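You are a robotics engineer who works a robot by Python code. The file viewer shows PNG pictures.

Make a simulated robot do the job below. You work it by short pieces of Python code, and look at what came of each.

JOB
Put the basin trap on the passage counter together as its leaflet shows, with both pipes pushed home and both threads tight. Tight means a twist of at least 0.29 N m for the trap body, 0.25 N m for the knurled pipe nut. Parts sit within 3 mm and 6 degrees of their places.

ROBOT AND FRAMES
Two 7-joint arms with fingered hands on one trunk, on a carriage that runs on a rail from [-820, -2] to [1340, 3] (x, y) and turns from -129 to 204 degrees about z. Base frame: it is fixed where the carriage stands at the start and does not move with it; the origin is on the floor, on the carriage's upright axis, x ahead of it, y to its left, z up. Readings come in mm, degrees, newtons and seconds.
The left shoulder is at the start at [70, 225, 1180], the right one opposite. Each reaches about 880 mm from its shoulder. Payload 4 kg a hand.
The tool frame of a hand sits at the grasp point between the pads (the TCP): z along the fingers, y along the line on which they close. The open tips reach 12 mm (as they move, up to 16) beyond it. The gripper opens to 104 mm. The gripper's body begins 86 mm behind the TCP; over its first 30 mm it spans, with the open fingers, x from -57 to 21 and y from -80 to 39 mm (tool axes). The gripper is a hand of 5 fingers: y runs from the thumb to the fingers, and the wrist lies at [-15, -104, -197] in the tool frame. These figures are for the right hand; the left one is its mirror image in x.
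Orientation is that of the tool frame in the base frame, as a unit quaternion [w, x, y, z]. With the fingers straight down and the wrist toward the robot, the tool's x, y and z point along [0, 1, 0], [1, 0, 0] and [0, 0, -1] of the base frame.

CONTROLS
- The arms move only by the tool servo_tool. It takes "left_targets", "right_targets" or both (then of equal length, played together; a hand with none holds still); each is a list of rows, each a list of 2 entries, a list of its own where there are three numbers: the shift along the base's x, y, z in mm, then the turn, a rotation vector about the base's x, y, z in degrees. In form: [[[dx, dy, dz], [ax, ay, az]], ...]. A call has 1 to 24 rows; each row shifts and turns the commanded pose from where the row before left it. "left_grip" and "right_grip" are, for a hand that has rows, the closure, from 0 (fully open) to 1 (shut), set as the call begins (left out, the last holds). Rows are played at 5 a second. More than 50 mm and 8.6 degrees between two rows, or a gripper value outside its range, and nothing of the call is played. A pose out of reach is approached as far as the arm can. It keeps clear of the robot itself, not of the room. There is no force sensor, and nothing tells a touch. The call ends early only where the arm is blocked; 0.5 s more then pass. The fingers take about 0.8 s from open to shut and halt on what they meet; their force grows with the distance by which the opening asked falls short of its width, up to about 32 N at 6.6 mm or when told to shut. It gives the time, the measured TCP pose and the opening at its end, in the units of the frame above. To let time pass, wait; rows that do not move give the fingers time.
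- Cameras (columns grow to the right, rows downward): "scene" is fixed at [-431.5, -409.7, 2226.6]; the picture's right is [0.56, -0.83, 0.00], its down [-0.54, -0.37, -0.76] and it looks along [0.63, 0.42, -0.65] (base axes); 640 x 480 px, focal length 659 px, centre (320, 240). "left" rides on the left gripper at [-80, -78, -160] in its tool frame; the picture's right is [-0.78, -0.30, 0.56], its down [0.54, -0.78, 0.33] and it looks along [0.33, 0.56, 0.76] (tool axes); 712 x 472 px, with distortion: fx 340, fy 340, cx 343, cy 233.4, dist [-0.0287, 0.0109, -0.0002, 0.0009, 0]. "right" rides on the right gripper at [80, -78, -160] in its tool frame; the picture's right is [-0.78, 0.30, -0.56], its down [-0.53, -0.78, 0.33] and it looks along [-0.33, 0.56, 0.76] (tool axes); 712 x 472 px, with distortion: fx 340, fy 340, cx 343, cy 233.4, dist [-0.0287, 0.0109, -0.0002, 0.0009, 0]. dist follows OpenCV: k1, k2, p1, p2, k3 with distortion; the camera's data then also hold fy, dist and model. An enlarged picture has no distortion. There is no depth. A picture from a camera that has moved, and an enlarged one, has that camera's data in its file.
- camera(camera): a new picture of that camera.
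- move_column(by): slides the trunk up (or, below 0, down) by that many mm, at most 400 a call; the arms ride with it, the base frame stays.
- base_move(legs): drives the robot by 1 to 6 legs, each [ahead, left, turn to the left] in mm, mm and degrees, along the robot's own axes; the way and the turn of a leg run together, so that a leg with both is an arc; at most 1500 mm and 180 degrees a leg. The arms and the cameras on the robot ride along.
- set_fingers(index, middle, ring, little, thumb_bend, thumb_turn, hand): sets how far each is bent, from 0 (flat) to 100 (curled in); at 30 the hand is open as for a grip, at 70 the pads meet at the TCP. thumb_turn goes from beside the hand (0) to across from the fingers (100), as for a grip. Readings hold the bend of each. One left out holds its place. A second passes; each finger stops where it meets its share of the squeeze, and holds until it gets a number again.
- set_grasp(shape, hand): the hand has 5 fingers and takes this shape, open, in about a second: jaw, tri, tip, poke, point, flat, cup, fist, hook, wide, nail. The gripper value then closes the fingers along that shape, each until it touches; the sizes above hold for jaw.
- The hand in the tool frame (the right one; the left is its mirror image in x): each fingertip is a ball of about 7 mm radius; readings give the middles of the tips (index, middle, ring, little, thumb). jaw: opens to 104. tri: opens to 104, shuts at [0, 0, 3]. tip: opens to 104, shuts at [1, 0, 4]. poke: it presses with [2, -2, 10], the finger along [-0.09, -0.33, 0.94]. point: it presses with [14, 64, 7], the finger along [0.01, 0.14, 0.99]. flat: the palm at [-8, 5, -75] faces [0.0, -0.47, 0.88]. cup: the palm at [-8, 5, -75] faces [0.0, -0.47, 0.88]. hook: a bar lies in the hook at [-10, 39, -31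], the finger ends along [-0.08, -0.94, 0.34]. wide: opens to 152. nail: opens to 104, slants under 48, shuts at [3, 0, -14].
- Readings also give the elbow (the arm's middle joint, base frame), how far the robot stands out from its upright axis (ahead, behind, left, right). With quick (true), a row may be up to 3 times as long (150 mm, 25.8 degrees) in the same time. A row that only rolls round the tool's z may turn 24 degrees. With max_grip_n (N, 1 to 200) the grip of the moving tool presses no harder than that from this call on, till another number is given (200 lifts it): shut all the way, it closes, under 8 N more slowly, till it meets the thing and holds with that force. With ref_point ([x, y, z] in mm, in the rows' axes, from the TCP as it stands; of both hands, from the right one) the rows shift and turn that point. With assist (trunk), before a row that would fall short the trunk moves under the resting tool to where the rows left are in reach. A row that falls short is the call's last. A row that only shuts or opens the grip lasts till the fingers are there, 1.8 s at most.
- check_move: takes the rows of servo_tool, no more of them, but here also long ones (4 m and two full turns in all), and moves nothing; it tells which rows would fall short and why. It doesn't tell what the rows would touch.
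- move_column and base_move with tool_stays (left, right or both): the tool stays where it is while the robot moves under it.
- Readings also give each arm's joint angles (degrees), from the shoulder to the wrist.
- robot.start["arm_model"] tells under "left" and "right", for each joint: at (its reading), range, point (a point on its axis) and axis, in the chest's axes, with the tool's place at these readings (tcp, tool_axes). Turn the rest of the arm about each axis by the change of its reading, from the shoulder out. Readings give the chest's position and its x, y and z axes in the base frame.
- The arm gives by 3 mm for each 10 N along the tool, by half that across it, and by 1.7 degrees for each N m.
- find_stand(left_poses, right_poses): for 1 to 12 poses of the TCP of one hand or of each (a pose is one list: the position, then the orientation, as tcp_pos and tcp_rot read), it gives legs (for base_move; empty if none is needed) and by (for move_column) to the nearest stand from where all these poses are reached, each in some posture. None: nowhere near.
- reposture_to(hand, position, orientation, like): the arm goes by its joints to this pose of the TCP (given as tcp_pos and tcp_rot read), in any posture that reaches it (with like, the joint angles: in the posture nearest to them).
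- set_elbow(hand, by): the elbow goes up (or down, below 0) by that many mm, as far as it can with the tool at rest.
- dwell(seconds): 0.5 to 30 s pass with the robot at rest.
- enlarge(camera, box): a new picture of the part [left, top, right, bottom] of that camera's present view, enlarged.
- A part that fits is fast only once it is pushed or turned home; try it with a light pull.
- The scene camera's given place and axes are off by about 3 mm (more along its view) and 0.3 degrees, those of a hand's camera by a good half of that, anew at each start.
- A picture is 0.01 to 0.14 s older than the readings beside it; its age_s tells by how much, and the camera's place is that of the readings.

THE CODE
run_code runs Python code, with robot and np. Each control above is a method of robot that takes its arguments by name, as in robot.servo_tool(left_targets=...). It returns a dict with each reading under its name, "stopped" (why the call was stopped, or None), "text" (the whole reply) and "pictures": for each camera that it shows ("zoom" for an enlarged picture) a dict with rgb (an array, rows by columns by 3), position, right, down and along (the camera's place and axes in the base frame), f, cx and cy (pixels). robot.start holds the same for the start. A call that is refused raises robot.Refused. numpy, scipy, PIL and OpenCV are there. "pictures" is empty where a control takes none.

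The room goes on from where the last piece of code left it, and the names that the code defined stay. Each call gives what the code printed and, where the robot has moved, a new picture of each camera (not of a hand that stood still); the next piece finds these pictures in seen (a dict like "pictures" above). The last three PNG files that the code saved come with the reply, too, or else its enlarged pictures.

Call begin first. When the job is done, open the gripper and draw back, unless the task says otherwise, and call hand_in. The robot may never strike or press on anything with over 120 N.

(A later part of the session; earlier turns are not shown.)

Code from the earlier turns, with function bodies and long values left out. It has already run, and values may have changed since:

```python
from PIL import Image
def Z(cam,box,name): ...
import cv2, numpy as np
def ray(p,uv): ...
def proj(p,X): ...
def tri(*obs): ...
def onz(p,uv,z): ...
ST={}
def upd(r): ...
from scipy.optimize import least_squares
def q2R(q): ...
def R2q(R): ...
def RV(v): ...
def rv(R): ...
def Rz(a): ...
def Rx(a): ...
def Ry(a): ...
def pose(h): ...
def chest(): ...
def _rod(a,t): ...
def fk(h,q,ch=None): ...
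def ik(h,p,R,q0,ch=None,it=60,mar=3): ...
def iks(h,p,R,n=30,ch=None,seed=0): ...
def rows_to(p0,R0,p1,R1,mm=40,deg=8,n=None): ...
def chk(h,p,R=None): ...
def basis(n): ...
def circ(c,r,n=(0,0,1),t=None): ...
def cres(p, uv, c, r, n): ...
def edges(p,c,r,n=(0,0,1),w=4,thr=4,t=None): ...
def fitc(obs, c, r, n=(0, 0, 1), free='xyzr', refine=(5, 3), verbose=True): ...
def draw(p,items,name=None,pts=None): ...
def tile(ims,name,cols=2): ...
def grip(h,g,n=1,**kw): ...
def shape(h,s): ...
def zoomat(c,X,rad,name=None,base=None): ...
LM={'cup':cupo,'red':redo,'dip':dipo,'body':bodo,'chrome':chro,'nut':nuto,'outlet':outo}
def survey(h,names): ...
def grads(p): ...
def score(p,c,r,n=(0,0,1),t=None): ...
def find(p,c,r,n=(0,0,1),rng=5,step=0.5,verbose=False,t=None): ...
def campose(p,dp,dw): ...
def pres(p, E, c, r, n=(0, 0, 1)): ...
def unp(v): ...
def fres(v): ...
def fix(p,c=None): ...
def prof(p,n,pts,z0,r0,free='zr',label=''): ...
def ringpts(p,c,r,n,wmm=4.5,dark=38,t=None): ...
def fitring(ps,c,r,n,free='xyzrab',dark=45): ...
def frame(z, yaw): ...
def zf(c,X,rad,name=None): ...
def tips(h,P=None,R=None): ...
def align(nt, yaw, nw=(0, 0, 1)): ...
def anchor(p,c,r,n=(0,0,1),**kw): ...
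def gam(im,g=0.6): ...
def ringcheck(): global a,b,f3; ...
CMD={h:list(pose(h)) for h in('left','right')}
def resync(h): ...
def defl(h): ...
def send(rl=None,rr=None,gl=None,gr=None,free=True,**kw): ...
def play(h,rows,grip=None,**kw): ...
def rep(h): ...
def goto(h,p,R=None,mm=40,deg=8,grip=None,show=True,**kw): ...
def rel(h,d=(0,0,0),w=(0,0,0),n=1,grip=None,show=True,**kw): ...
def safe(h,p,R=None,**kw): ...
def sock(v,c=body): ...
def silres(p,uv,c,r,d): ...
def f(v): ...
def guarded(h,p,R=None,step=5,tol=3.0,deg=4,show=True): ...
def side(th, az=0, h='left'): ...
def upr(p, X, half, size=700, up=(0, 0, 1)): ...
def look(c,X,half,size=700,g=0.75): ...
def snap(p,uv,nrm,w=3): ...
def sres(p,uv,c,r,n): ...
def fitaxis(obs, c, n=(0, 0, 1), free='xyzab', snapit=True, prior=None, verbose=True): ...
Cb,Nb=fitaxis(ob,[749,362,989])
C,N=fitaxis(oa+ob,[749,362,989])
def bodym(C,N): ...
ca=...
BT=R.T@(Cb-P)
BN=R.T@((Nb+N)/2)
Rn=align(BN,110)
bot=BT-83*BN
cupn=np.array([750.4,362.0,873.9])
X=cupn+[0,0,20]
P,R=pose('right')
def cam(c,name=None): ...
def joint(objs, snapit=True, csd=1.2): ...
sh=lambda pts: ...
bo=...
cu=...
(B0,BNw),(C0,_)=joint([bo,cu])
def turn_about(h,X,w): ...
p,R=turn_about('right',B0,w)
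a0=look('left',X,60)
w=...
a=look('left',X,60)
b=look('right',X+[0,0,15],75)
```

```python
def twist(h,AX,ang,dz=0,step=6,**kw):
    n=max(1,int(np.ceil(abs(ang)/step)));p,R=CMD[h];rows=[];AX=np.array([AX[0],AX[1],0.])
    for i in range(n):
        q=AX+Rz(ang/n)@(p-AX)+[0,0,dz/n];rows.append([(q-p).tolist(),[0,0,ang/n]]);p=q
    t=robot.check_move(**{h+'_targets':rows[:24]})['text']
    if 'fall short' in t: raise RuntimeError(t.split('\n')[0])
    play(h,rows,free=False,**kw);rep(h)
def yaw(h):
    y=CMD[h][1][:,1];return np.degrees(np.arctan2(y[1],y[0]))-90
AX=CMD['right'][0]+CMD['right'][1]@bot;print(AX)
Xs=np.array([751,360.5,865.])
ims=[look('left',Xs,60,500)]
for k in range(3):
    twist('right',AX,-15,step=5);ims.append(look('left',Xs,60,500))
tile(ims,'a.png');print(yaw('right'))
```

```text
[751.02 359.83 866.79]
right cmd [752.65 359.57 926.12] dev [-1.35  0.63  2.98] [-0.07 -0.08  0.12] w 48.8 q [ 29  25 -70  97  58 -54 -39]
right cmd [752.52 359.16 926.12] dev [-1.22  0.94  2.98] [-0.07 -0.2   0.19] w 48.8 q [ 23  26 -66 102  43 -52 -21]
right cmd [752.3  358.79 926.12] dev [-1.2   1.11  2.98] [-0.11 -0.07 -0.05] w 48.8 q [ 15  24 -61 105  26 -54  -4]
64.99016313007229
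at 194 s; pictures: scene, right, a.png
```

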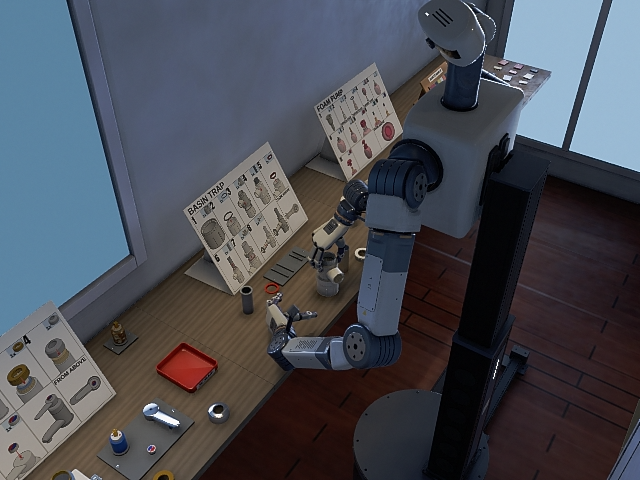

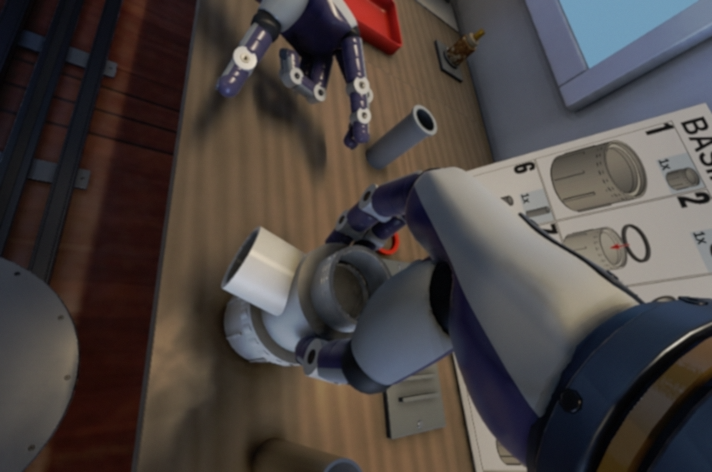

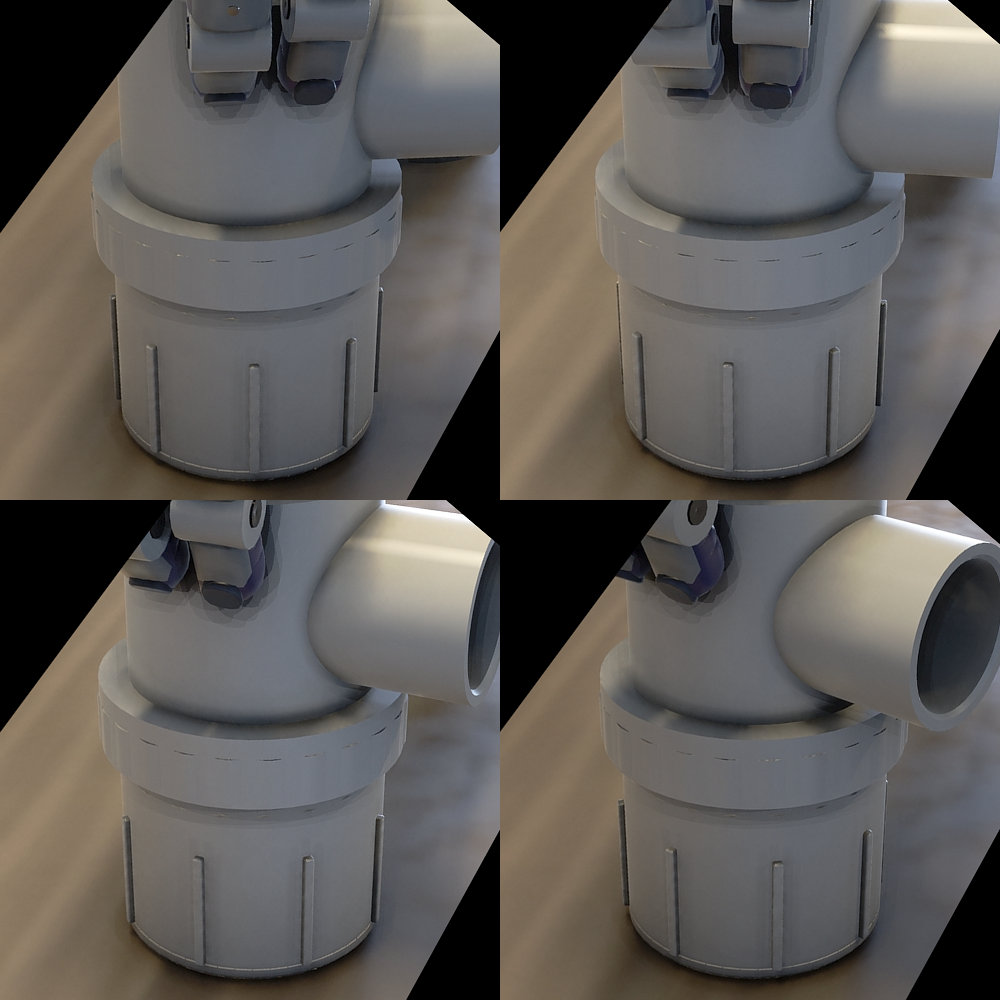

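```python
rel('right',[0,0,1],free=False)
twist('right',AX,45,step=6)
twist('right',AX,45,step=6)
print(yaw('right'))
Rl=side(35,-35);dl=Rl[:,2].copy();dh=np.array([dl[0],dl[1],0]);dh/=np.linalg.norm(dh)
HL=np.array([AX[0],AX[1],847.])
safe('left',HL-dh*110+[0,0,35],Rl,mm=15,deg=5)
a=look('left',Xs,70);b=look('right',HL-dh*110+[0,0,35],120)
tile([a]+([b] if b else []),'a.png')
```

```text
right cmd [752.3  358.79 927.12] dev [-1.7   0.21  2.28] [-0.11 -0.07 -0.15] w 48.8 q [ 15  24 -61 105  26 -54  -4]
right cmd [752.66 360.   927.12] dev [-0.36 -0.3   1.28] [ 0.15  0.02 -0.36] w 48.8 q [ 34  24 -73  92  70 -58 -56]
right cmd [752.06 361.1  927.12] dev [0.24 0.2  1.98] [0.19 0.21 0.05] w 48.8 q [ 44  12 -80  75  85 -81 -99]
-205.00983686992774
left cmd [660.87 423.05 882.04] dev [-0.17  0.55  0.16] [-0.03  0.04  0.05] w 102.2 q [ 17  30 -40  60 113 -58 -42]
at 201 s; pictures: scene, right, left, a.png
```

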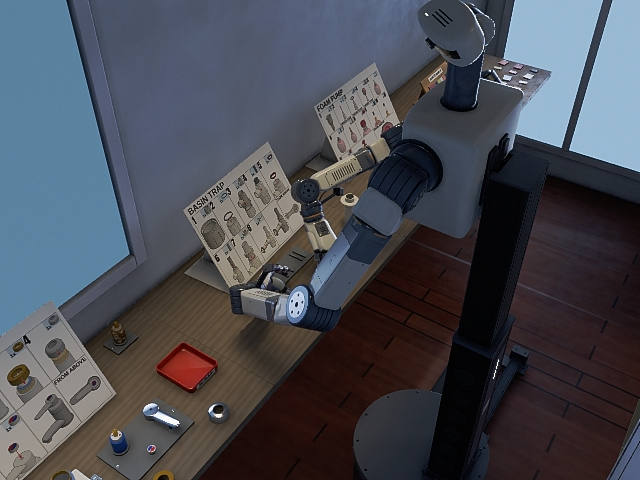

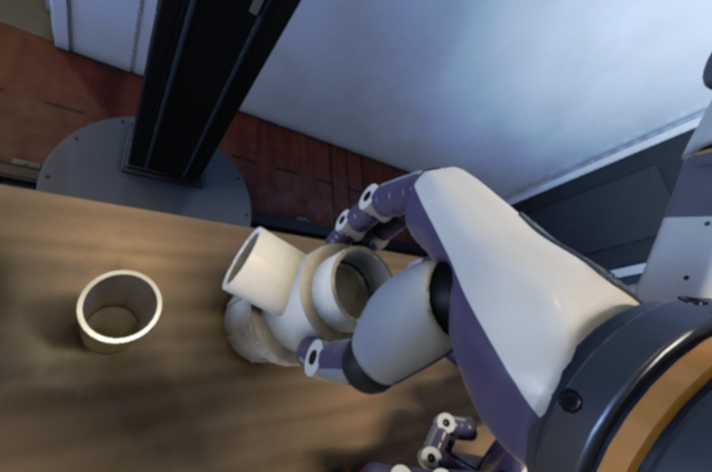

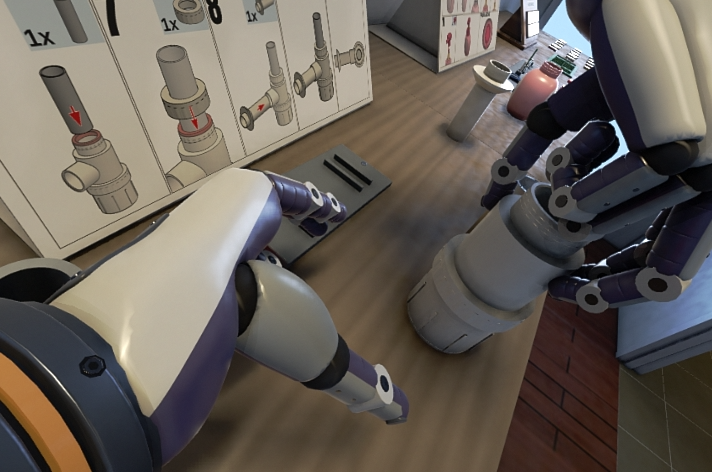

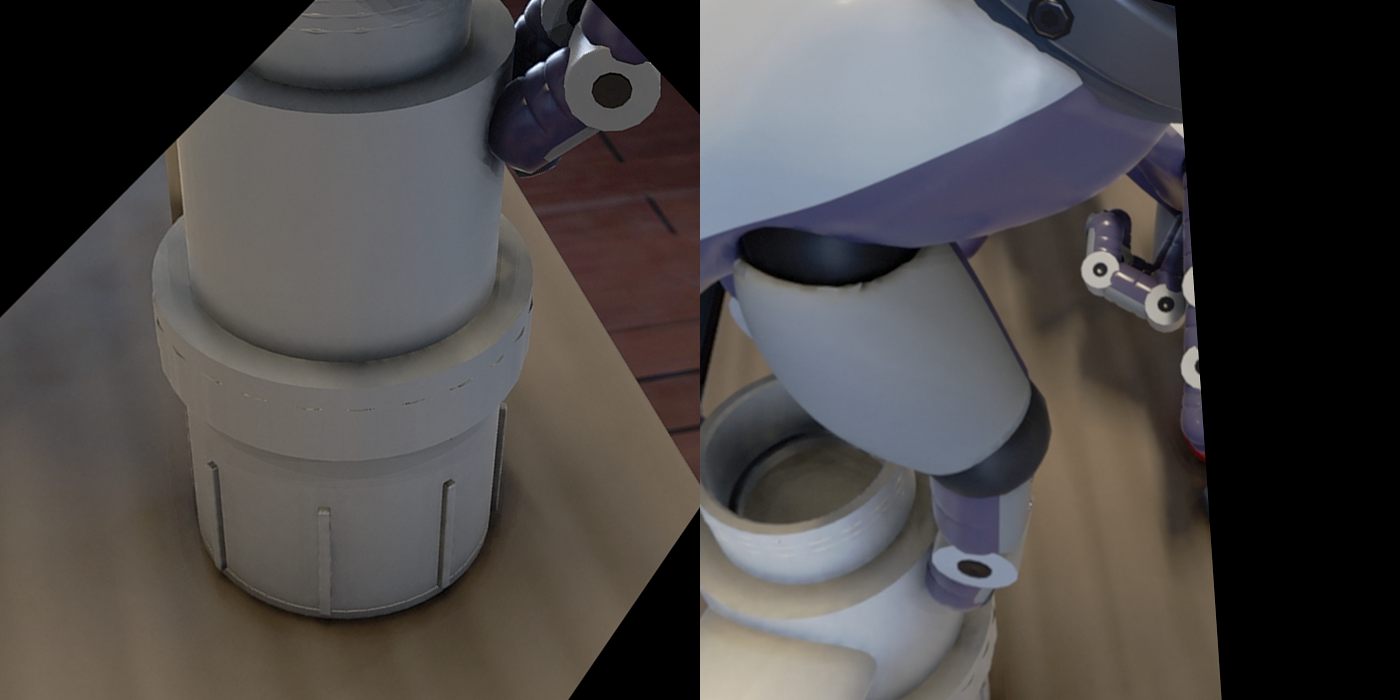

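```python
def handpts(h,w=None,sh=None):
    T=np.array(ST[h+'_fingertips'],float).copy()
    if h=='left': T[:,0]*=-1
    caps=[]
    for i,x in enumerate([12,-8,-27,-45]):
        t=T[i]
        if t[2]<-40: ch=[(x,27,-77),(x,24,-36 if i<3 else -46),(t[0],0,t[2]+18),t]
        else: ch=[(x,27,-77),((x+t[0])/2,min(64,0.55*t[1]+23),-36),(t[0],t[1]+5,t[2]-15),t]
        caps+=[(ch[0],ch[1],10),(ch[1],ch[2],9),(ch[2],ch[3],8)]
        caps.append(((x*0.7-5,-40,-122),ch[0],15))
    t=T[4];caps+=[((5,-42,-105),(2,0.5*t[1]-25,-52),17),((2,0.5*t[1]-25,-52),(0,t[1]-4,-15),11),((0,t[1]-4,-15),t,8)]
    caps+=[((-15,-58,-135),(-15,-104,-197),43),((-15,-104,-197),(-15,-104,-198),52),((20,-75,-158),(80,-78,-160),12),((80,-78,-160),(85,-86,-172),24)]
    P=[];r=[]
    for a,b,rr in caps:
        a=np.array(a,float);b=np.array(b,float)
        for s in np.linspace(0,1,max(2,int(np.linalg.norm(b-a)/6))): P.append(a+(b-a)*s);r.append(rr)
    P=np.array(P)
    if h=='left':P[:,0]*=-1
    return P,np.array(r)
OB={'dip':(549.6,502.4,18.2,904.2),'red':(657,498.6,21,826.3),'chrome':(852.8,368.9,16,909),'nut':(934.7,349,26,836),'outlet':(1059,480,29,929),'plate1':(710,517,38,835),'plate2':(770,517,38,835),'plate3':(830,517,38,835),'tray':(290,470,90,850),'pump':(1385,450,45,930),'ring':(300,320,30,840)}
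def clear(h,p,R,skip=(),extra={}):
    P,r=handpts(h);W=np.array(p)+P@R.T;o={}
    for n,(x,y,rad,top) in {**OB,**extra}.items():
        if n in skip: continue
        dr=np.linalg.norm(W[:,:2]-[x,y],axis=1)-rad;dz=W[:,2]-top
        o[n]=float((np.where((dr>0)&(dz>0),np.hypot(dr,dz),np.maximum(dr,dz))-r).min())
    m=W[:,1]>278-r;o['table']=float((W[m,2]-r[m]-820).min()) if m.any() else 999
    m=(W[:,0]>500)&(W[:,0]<1040)&(W[:,2]<1086+r)
    if m.any(): o['leaflet']=float(((577+(W[m,0]-572)*0.048+(W[m,2]-820)*0.53-W[m,1])*0.884-r[m]).min())
    return o
def pathclear(h,p,R=None,skip=(),lim=25,**k):
    p0,R0=CMD[h];R=R0 if R is None else R;w=rv(R@R0.T);res={}
    for s in np.linspace(0,1,15):
        for n,v in clear(h,p0+(np.array(p)-p0)*s,RV(w*s)@R0,skip,**k).items():
            if v<res.get(n,(1e9,))[0]: res[n]=(round(v,1),round(float(s),2))
    res={n:v for n,v in res.items() if v[0]<lim};print('clear',h,res);return res
pathclear('left',HL-dh*50+[0,0,10],Rl);pathclear('left',HL,Rl)
Z('scene',[215,255,365,345],'a.png');
```

```text
clear left {'dip': (-0.6, 0.0), 'table': (16.5, 1.0)}
clear left {'dip': (-0.6, 0.0), 'table': (6.5, 1.0)}
at 201 s; pictures: a.png
```

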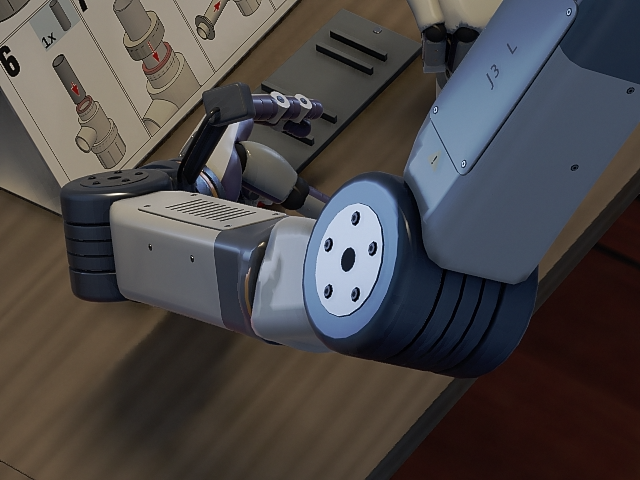

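```python
pl=fix(cam('left'),'left');z=fix(Z('left',[0,230,120,310],'t.png'),'left')
tile([draw(z,[LM['dip']])],'a.png',1)
guarded('left',HL-dh*60+[0,0,25],Rl,step=10)
a=look('left',Xs,70)
ca,_=fitaxis([(a,'c',-54,32,proj(a,circ([AX[0],AX[1],820],32,t=np.radians([120,150,180,210]))))],[AX[0],AX[1],874],free='xy')
tile([draw(a,[(ca-[0,0,54],32)])],'b.png',1)
```

```text
left cmd [701.87 394.24 872.  ] dev [-0.17 -0.44 -0.9 ] [ 0.04  0.14 -0.05] w 102.2 q [ 13  29 -43  65 112 -52 -41]
axis [751.01 360.   874.  ] [0. 0. 1.] [0.4]
at 205 s; pictures: scene, left, t.png, a.png, b.png
```

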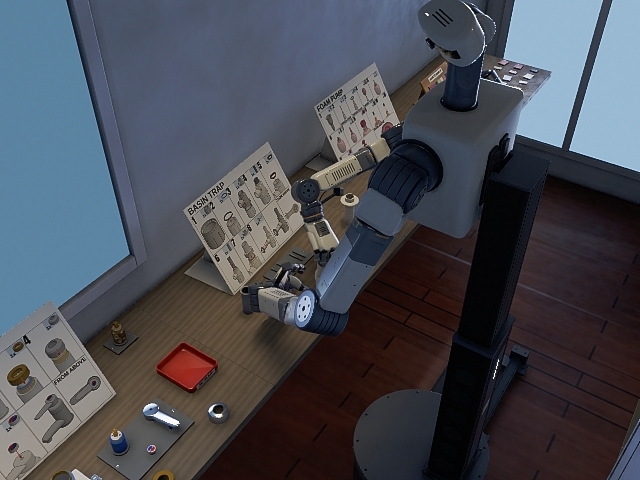

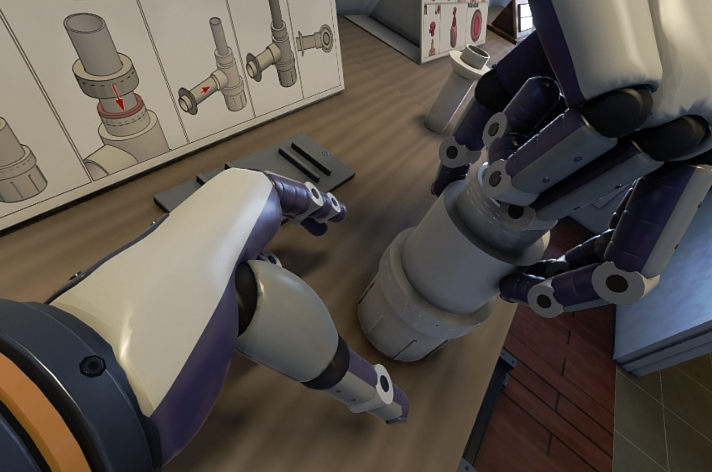

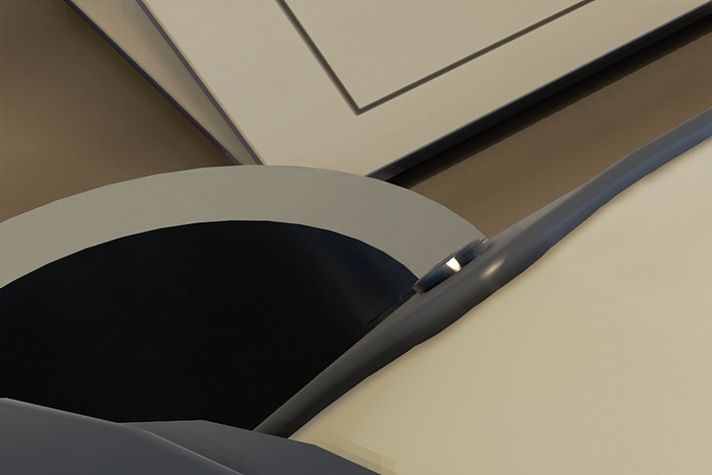

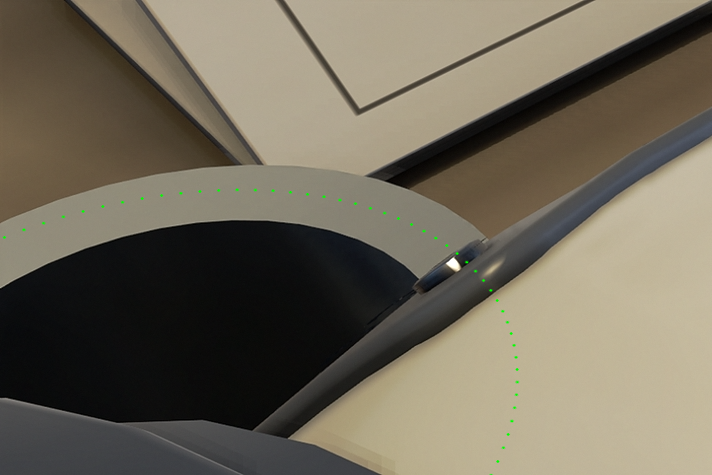

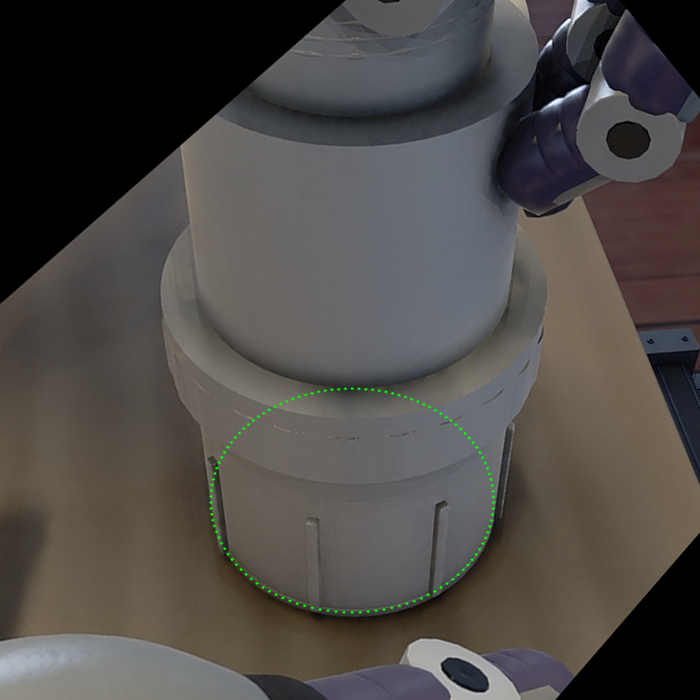

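```python
HL=np.array([750.3,360.6,846.])
ok=guarded('left',HL-dh*30+[0,0,6],Rl,step=8) and guarded('left',HL,Rl,step=5)
if ok:
    a0=look('left',Xs,70)
    grip('left',0.28)
    grip('left',1,max_grip_n=20);rep('left');rep('right');print(ST['left_fingertips'],tips('left'))
    a=look('left',Xs,70);b=look('right',Xs,80)
    tile([a0,a,b],'a.png')
```

```text
left cmd [725.73 377.81 852.  ] dev [-0.03  0.79  0.  ] [-0.04  0.05  0.06] w 102.2 q [ 12  25 -44  63 111 -50 -43]
left cmd [750.3 360.6 846. ] dev [-1.1  0.1 -0.5] [-0.07 -0.04  0.07] w 102.2 q [ 10  24 -45  65 109 -47 -42]
left cmd [750.3 360.6 846. ] dev [-1.   0.1 -0.4] [-0.07 -0.04  0.07] w 57.6 q [ 10  24 -45  65 109 -47 -42]
right cmd [752.06 361.1  927.12] dev [ 0.44 -0.1   1.98] [ 0.16  0.1  -0.06] w 48.5 q [ 44  12 -80  75  85 -81 -98]
[[-8.5, 36.4, 4.6], [8.7, 36.5, 4.2], [24.8, -7.2, -56.8], [36.1, -7.8, -62.9], [0.1, -34.4, 3.0]] [[777.22 385.6  849.91]
 [768.93 391.5  836.04]
 [695.36 389.59 857.79]
 [685.61 395.67 852.02]
 [731.57 331.12 843.82]]
at 215 s; pictures: scene, left, a.png
```

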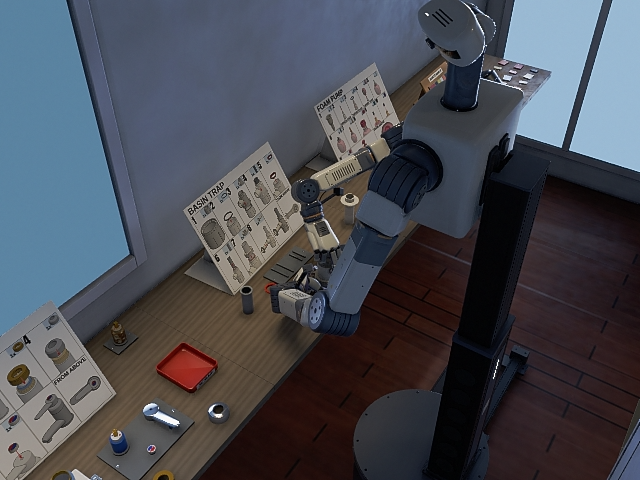

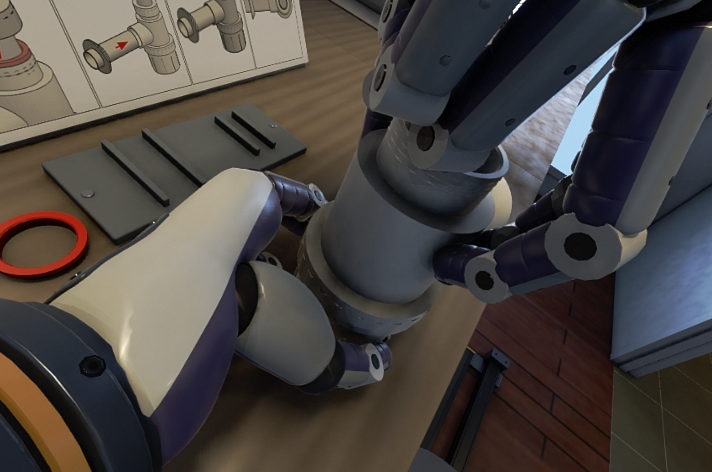

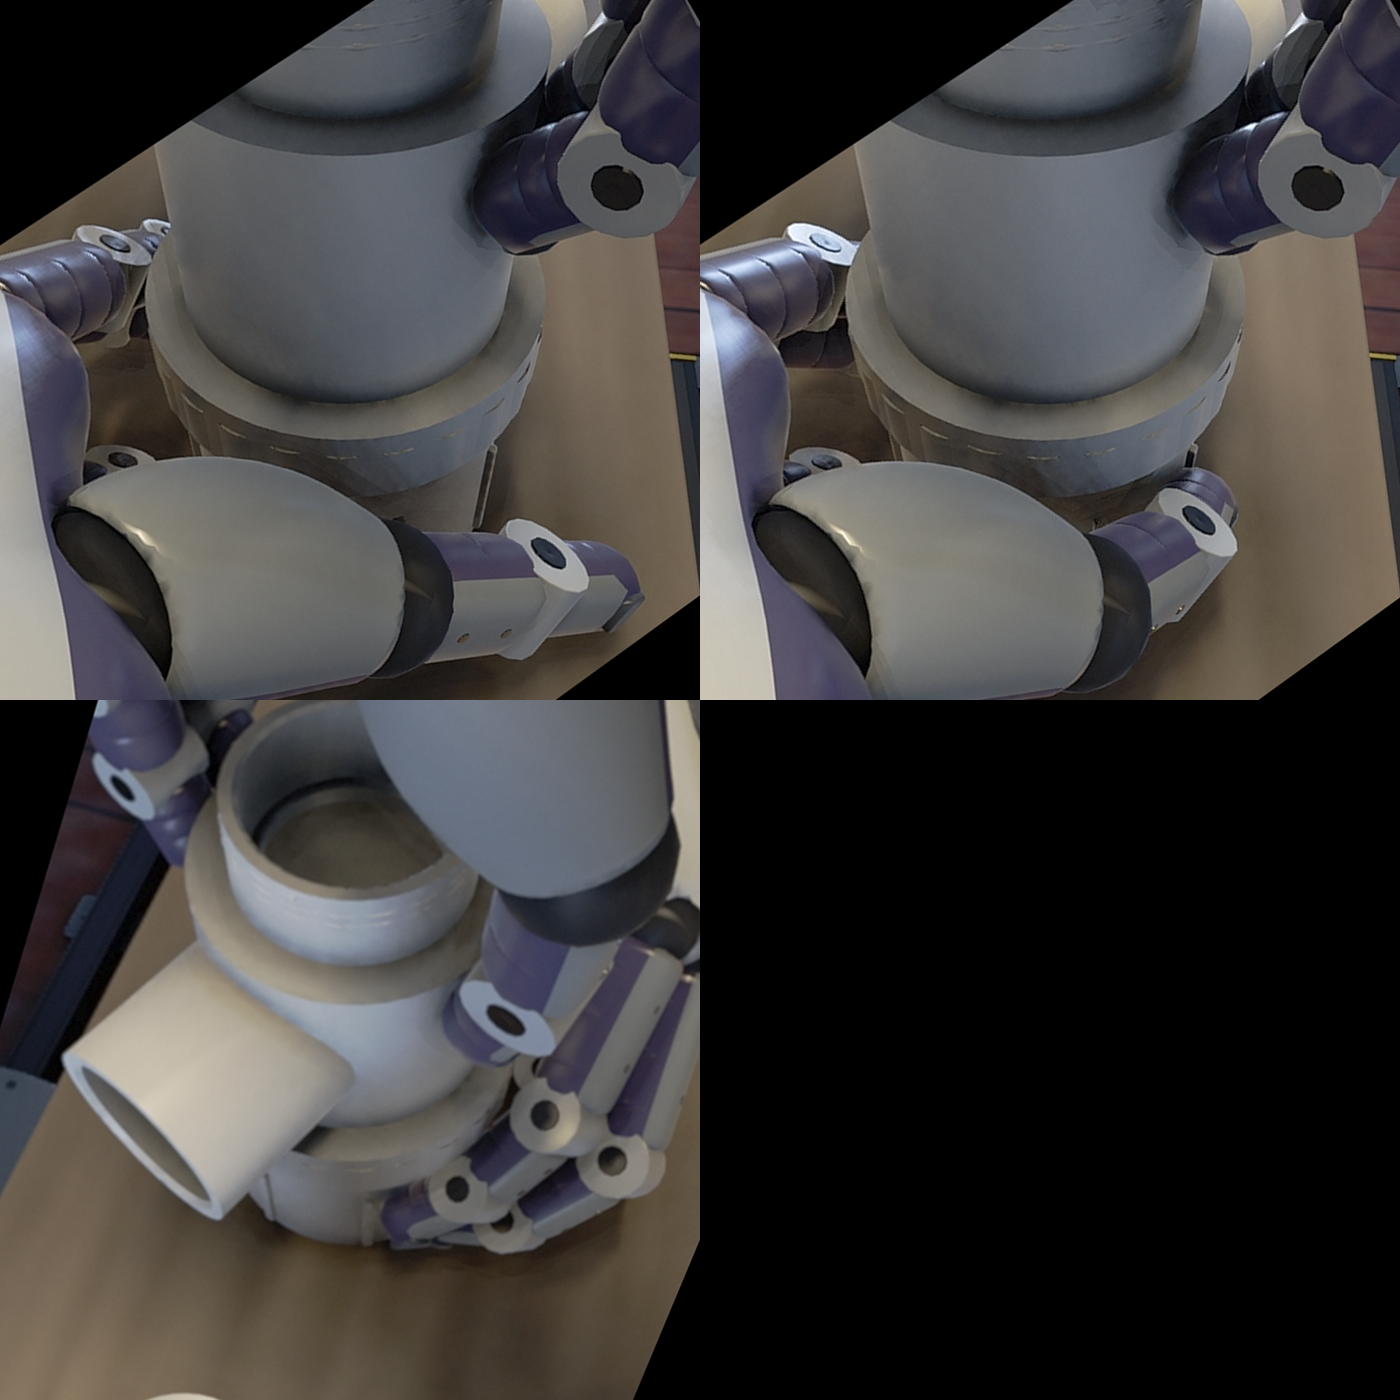

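```python
def yaw(h):
    y=CMD[h][1][:,1];return (np.degrees(np.arctan2(y[1],y[0]))-90+150)%360-150
ims=[look('left',Xs,60,500)]
for k in range(5):
    twist('right',AX,-17,step=6);print('   left dev',*defl('left'),'yaw',round(yaw('right')))
    ims.append(look('left',Xs,60,500))
tile(ims,'a.png',3)
```

```text
right cmd [752.39 360.74 927.12] dev [0.21 0.06 1.88] [-0.21  0.07  0.18] w 49.0 q [ 42  17 -77  81  83 -72 -84]
   left dev [-0.6  0.2 -0.5] [-0.09  0.23  0.02] yaw 138
right cmd [752.59 360.31 927.12] dev [-0.49  0.09  0.98] [-0.22  0.11  0.35] w 49.0 q [ 38  21 -75  87  77 -64 -69]
   left dev [-0.6  0.1 -0.5] [ 0.04  0.14 -0.05] yaw 121
right cmd [752.67 359.82 927.12] dev [-0.77  0.48  0.98] [-0.45  0.05 -0.02] w 49.0 q [ 33  24 -72  94  66 -56 -50]
   left dev [ 0.7 -0.5 -0.9] [ 0.04  0.14 -0.05] yaw 104
right cmd [752.59 359.34 927.12] dev [-1.19  0.16  1.28] [-0.18  0.39  0.1 ] w 49.0 q [ 27  26 -69 100  51 -51 -29]
   left dev [ 0.8 -0.6 -0.8] [ 0.04  0.14 -0.05] yaw 87
right cmd [752.38 358.9  927.12] dev [-1.38  0.5   1.18] [-0.17  0.39  0.07] w 49.0 q [ 19  25 -64 104  33 -52  -8]
   left dev [ 0.7 -0.8 -0.8] [ 0.04  0.14 -0.05] yaw 70
at 220 s; pictures: scene, right, left, a.png
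```

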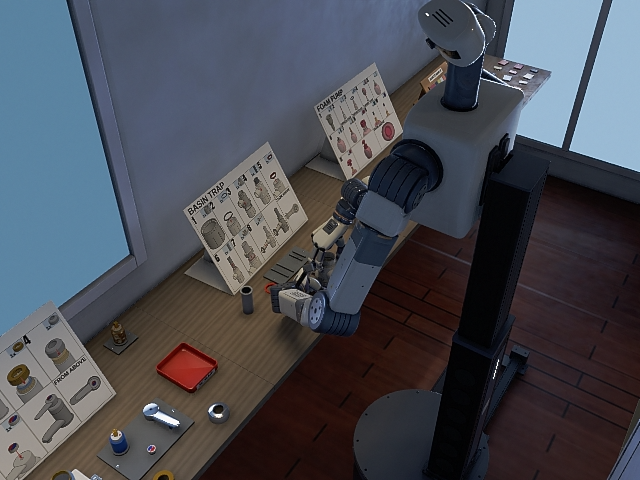

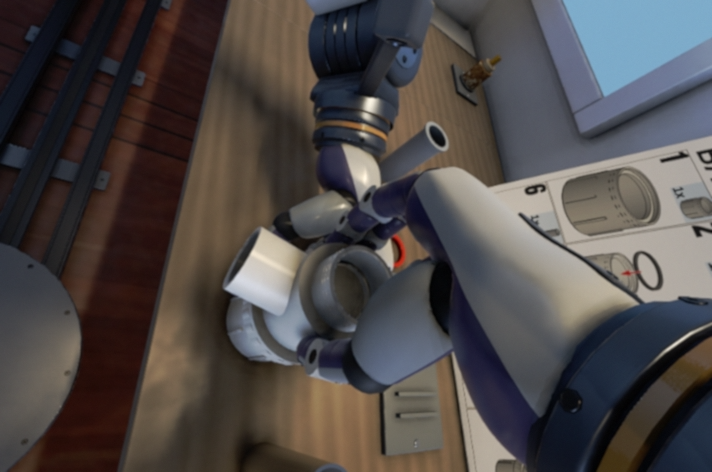

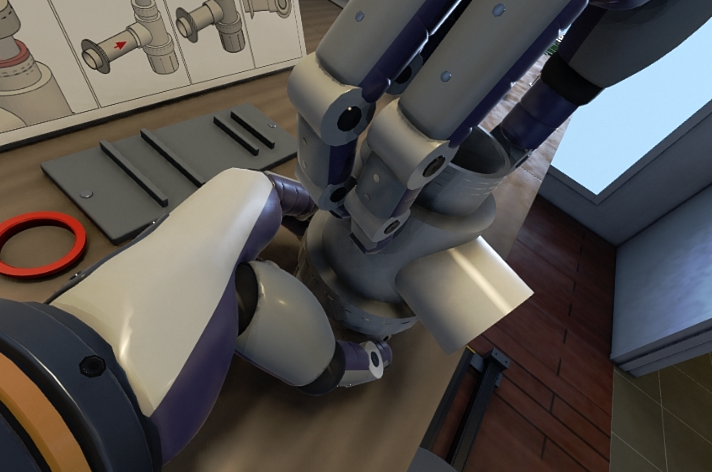

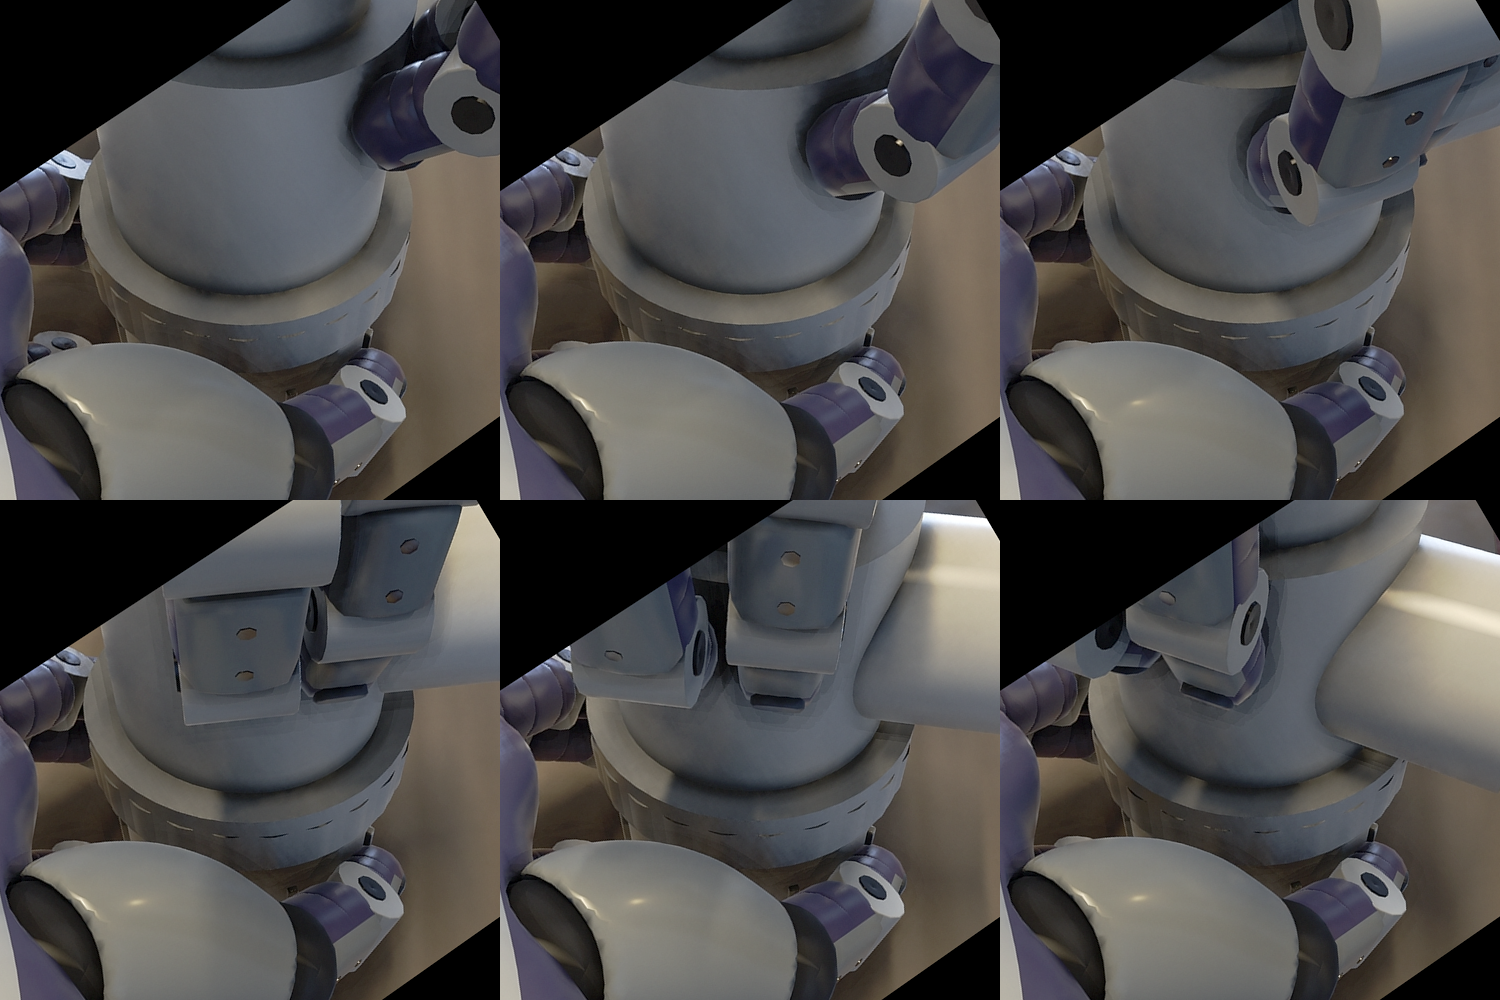

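```python
twist('right',AX,-15,dz=-0.7,step=5);print('   left dev',*defl('left'),'yaw',round(yaw('right')))
ims=[look('left',Xs,60,500),look('right',Xs,70,500)]
grip('left',0.1)
ims+=[look('left',Xs,60,500)]
rel('right',[0,0,5],n=2,free=False)
ims+=[look('left',Xs,60,500),look('right',Xs,70,500)]
tile(ims,'a.png',3)
```

```text
right cmd [752.1  358.58 926.42] dev [-1.   -0.08  1.18] [-0.01  0.33 -0.21] w 49.0 q [ 12  22 -60 107  16 -55   8]
   left dev [ 0.8 -0.8 -0.9] [ 0.04  0.14 -0.05] yaw 55
right cmd [752.1  358.58 931.42] dev [ 0.3  -0.48 -1.82] [-0.16  0.12 -0.22] w 49.0 q [ 12  23 -60 107  16 -56   8]
at 223 s; pictures: scene, right, left, a.png
```

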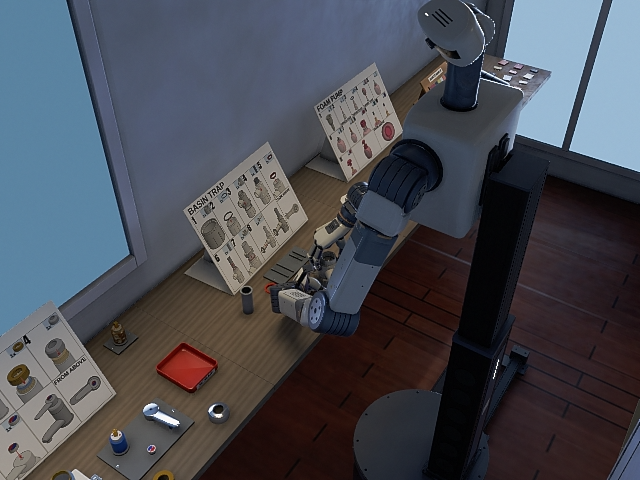

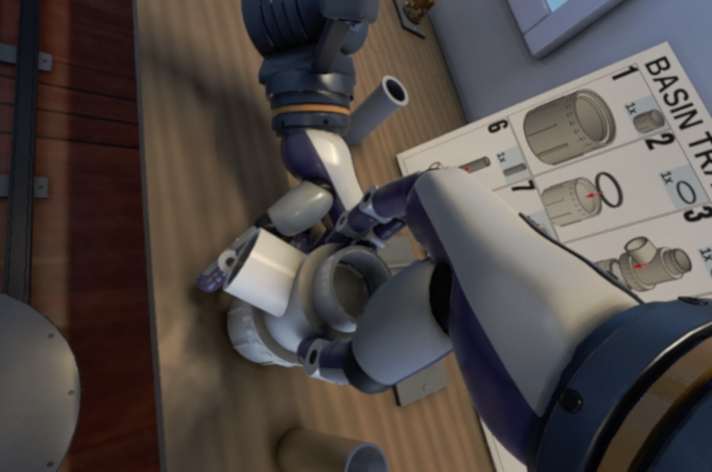

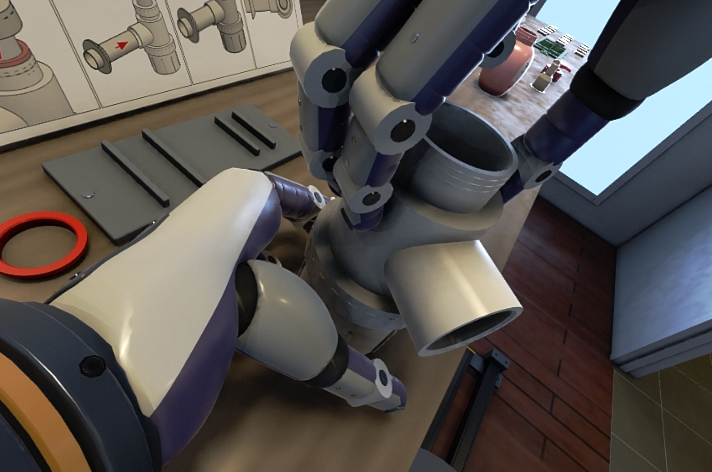

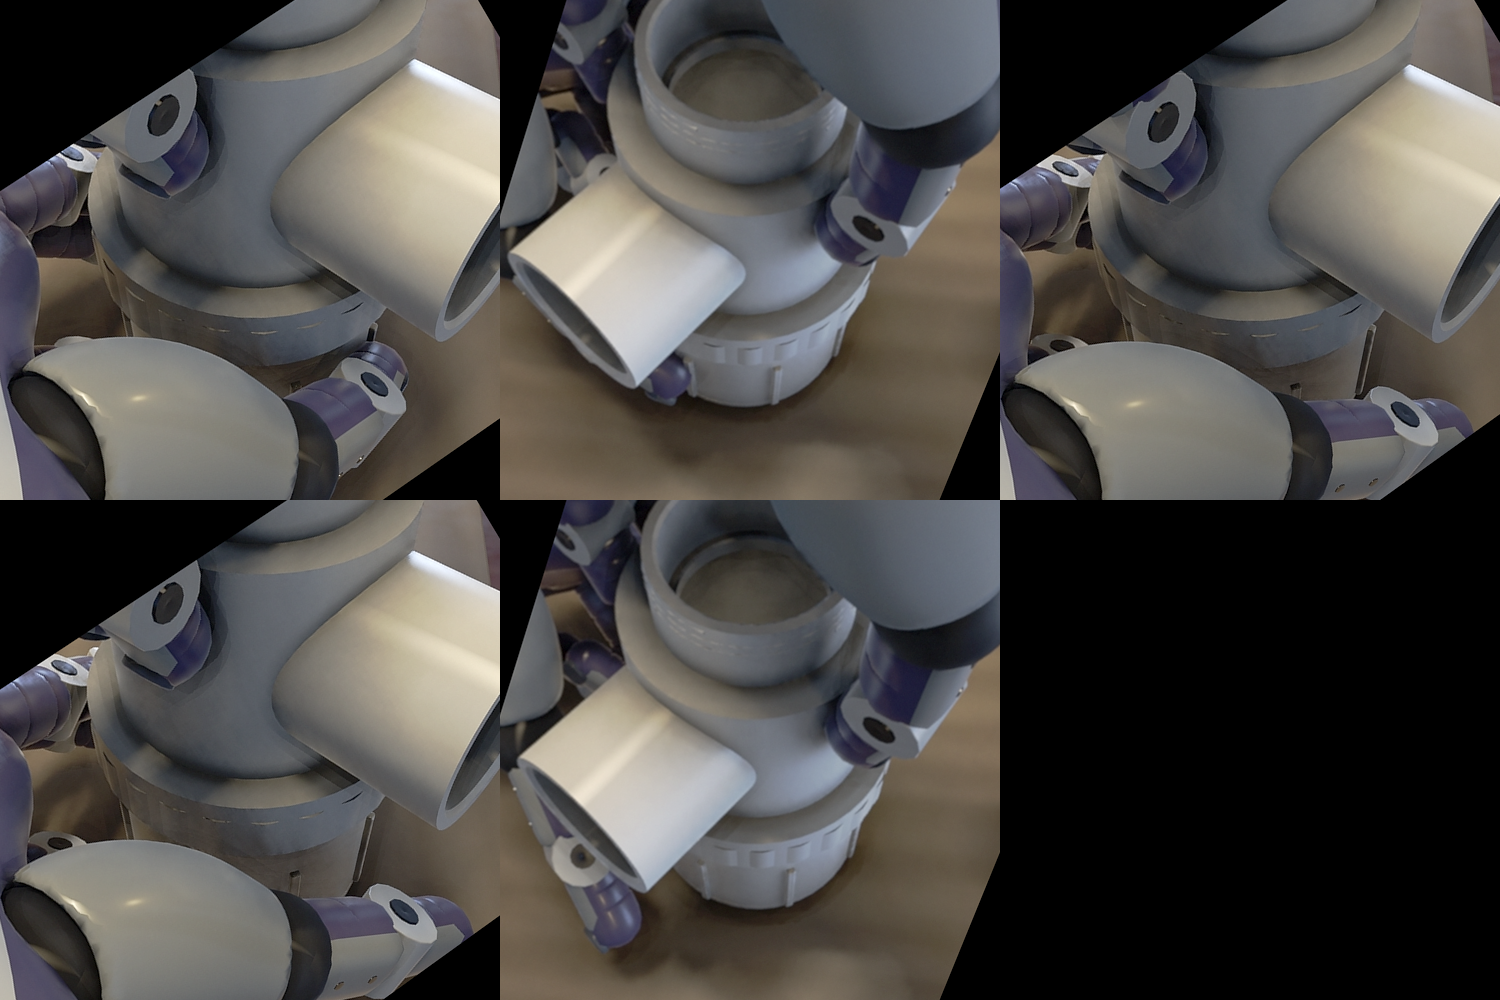

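```python
LF0=np.array([573.5,579,820.]);LFu=np.array([415.5,20,0.]);LFv=np.array([-15.5,141,266.]);LFn=np.cross(LFu,LFv);LFn/=np.linalg.norm(LFn)
def world(p,uv):
    o,d=ray(p,uv);t=((LF0-o)@LFn)/(d@LFn)
    if t>0:
        X=o+d*t;s=(X-LF0)@LFu/(LFu@LFu);r=(X-LF0)@LFv/(LFv@LFv)
        if 0<=s<=1 and 0<=r<=1: return X
    if d[2]<0:
        X=o+d*(824-o[2])/d[2]
        if 455<X[1]<790 and X[0]<1000: return X
    return None
HANDMASK=np.ones((472,712),np.uint8)*255
cv2.fillPoly(HANDMASK,[np.array([(0,290),(40,285),(150,205),(225,155),(275,160),(355,195),(345,260),(350,335),(420,370),(420,430),(260,472),(0,472)])],0)
def gauge_ref(h='left',xmax=300):
    p=fix(cam(h),h);g=cv2.cvtColor(p['rgb'],cv2.COLOR_RGB2GRAY)
    m=HANDMASK.copy() if h=='left' else HANDMASK[:,::-1].copy()
    if h=='left': m[:,xmax:]=0
    F=cv2.goodFeaturesToTrack(g,400,0.02,4,mask=m).reshape(-1,2);X=[world(p,u+.5) for u in F];k=[i for i,x in enumerate(X) if x is not None]
    return dict(p=p,g=g,F=F[k].astype(np.float32),X=np.array([X[i] for i in k]),tcp=pose(h)[0],h=h)
def gauge(ref,n=2):
    p=ref['p'];Us=[]
    for _ in range(n):
        g=cv2.cvtColor(cam(ref['h'])['rgb'],cv2.COLOR_RGB2GRAY).astype(np.float32)
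        nrm=lambda g:np.clip(128+1.5*(g-cv2.GaussianBlur(g,(0,0),8)),0,255).astype(np.uint8)
        U,st,er=cv2.calcOpticalFlowPyrLK(nrm(ref['g'].astype(np.float32)),nrm(g),ref['F'],None,winSize=(15,15),maxLevel=2,criteria=(3,40,0.002));Us.append(U)
    U=np.mean(Us,0);ok=(st.ravel()==1)&(er.ravel()<12);U=U[ok];X=ref['X'][ok];F=ref['F'][ok];T=ref['tcp'];u0=proj(p,X)
    def f(v):
        Y=(X-T-v[:3])@RV(v[3:])+T
        return np.r_[((proj(p,Y)-u0)-(U-F)).ravel()/0.12,v[:3]/2,v[3:]/1.5]
    s=least_squares(f,np.zeros(6),loss='cauchy');sd=np.sqrt(np.diag(np.linalg.inv(s.jac.T@s.jac)))
    return s.x[:3],s.x[3:],int(ok.sum()),sd[5]
def back(y=155):
    d=y-yaw('right');twist('right',AX,d,step=7)
back()
rel('right',[0,0,-5.2],n=3,free=False)
grip('left',0.28);grip('left',1,max_grip_n=25);rep('left')
ref=gauge_ref();print(len(ref['F']),gauge(ref))
ims=[look('left',Xs,60,500)]
for k in range(5):
    twist('right',AX,-20,dz=-0.17,step=5);g=gauge(ref);print('   left',g,'yaw',round(yaw('right')))
    ims.append(look('left',Xs,60,500))
    if abs(g[1][2])>0.45: break
tile(ims,'a.png',3)
```

```text
right cmd [752.06 361.1  931.42] dev [-1.66  0.4  -0.02] [ 0.11 -0.12  0.04] w 49.0 q [ 46  12 -81  75  86 -80 -98]
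right cmd [752.06 361.1  926.22] dev [-1.36  1.3   2.18] [ 0.11 -0.13 -0.07] w 49.0 q [ 46  12 -81  75  86 -80 -98]
left cmd [750.3 360.6 846. ] dev [ 1.1 -0.7 -1.2] [-0.07  0.12  0.19] w 53.7 q [ 10  24 -45  65 109 -46 -42]
199 (array([-0.01,  0.01,  0.01]), array([-0., -0., -0.]), 199, np.float64(0.01010813710230043))
right cmd [752.43 360.67 926.05] dev [ 0.27 -0.77  1.75] [-0.04  0.25  0.19] w 49.4 q [ 42  18 -78  82  83 -69 -82]
   left (array([0.36, 0.14, 0.29]), array([ 0.02,  0.03, -0.09]), 195, np.float64(0.01342291753806744)) yaw 135
right cmd [752.64 360.14 925.88] dev [-1.44  0.16  1.22] [-0.04  0.28  0.17] w 49.4 q [ 37  23 -76  90  75 -59 -62]
   left (array([0.2 , 0.18, 0.35]), array([ 0.02,  0.05, -0.11]), 195, np.float64(0.017040822126348363)) yaw 115
right cmd [752.65 359.57 925.71] dev [-1.85  0.83  1.29] [0.06 0.58 0.27] w 49.4 q [ 31  26 -73  97  60 -51 -38]
   left (array([0.19, 0.23, 0.42]), array([ 0.05,  0.05, -0.1 ]), 176, np.float64(0.017262594596422768)) yaw 95
right cmd [752.46 359.03 925.54] dev [-1.46  1.27  1.46] [ 0.16  0.46 -0.11] w 49.4 q [ 22  26 -67 103  38 -50 -13]
   left (array([0.51, 0.26, 0.3 ]), array([ 0.06,  0.01, -0.11]), 196, np.float64(0.013036455054870498)) yaw 75
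right cmd [752.1  358.58 925.37] dev [-2.2   1.42  2.03] [ 0.09  0.38 -0.07] w 49.4 q [ 12  23 -60 107  16 -55   8]
   left (array([0.36, 0.02, 0.29]), array([ 0.07, -0.02, -0.13]), 192, np.float64(0.015025089136424382)) yaw 55
at 236 s; pictures: scene, left, a.png
```

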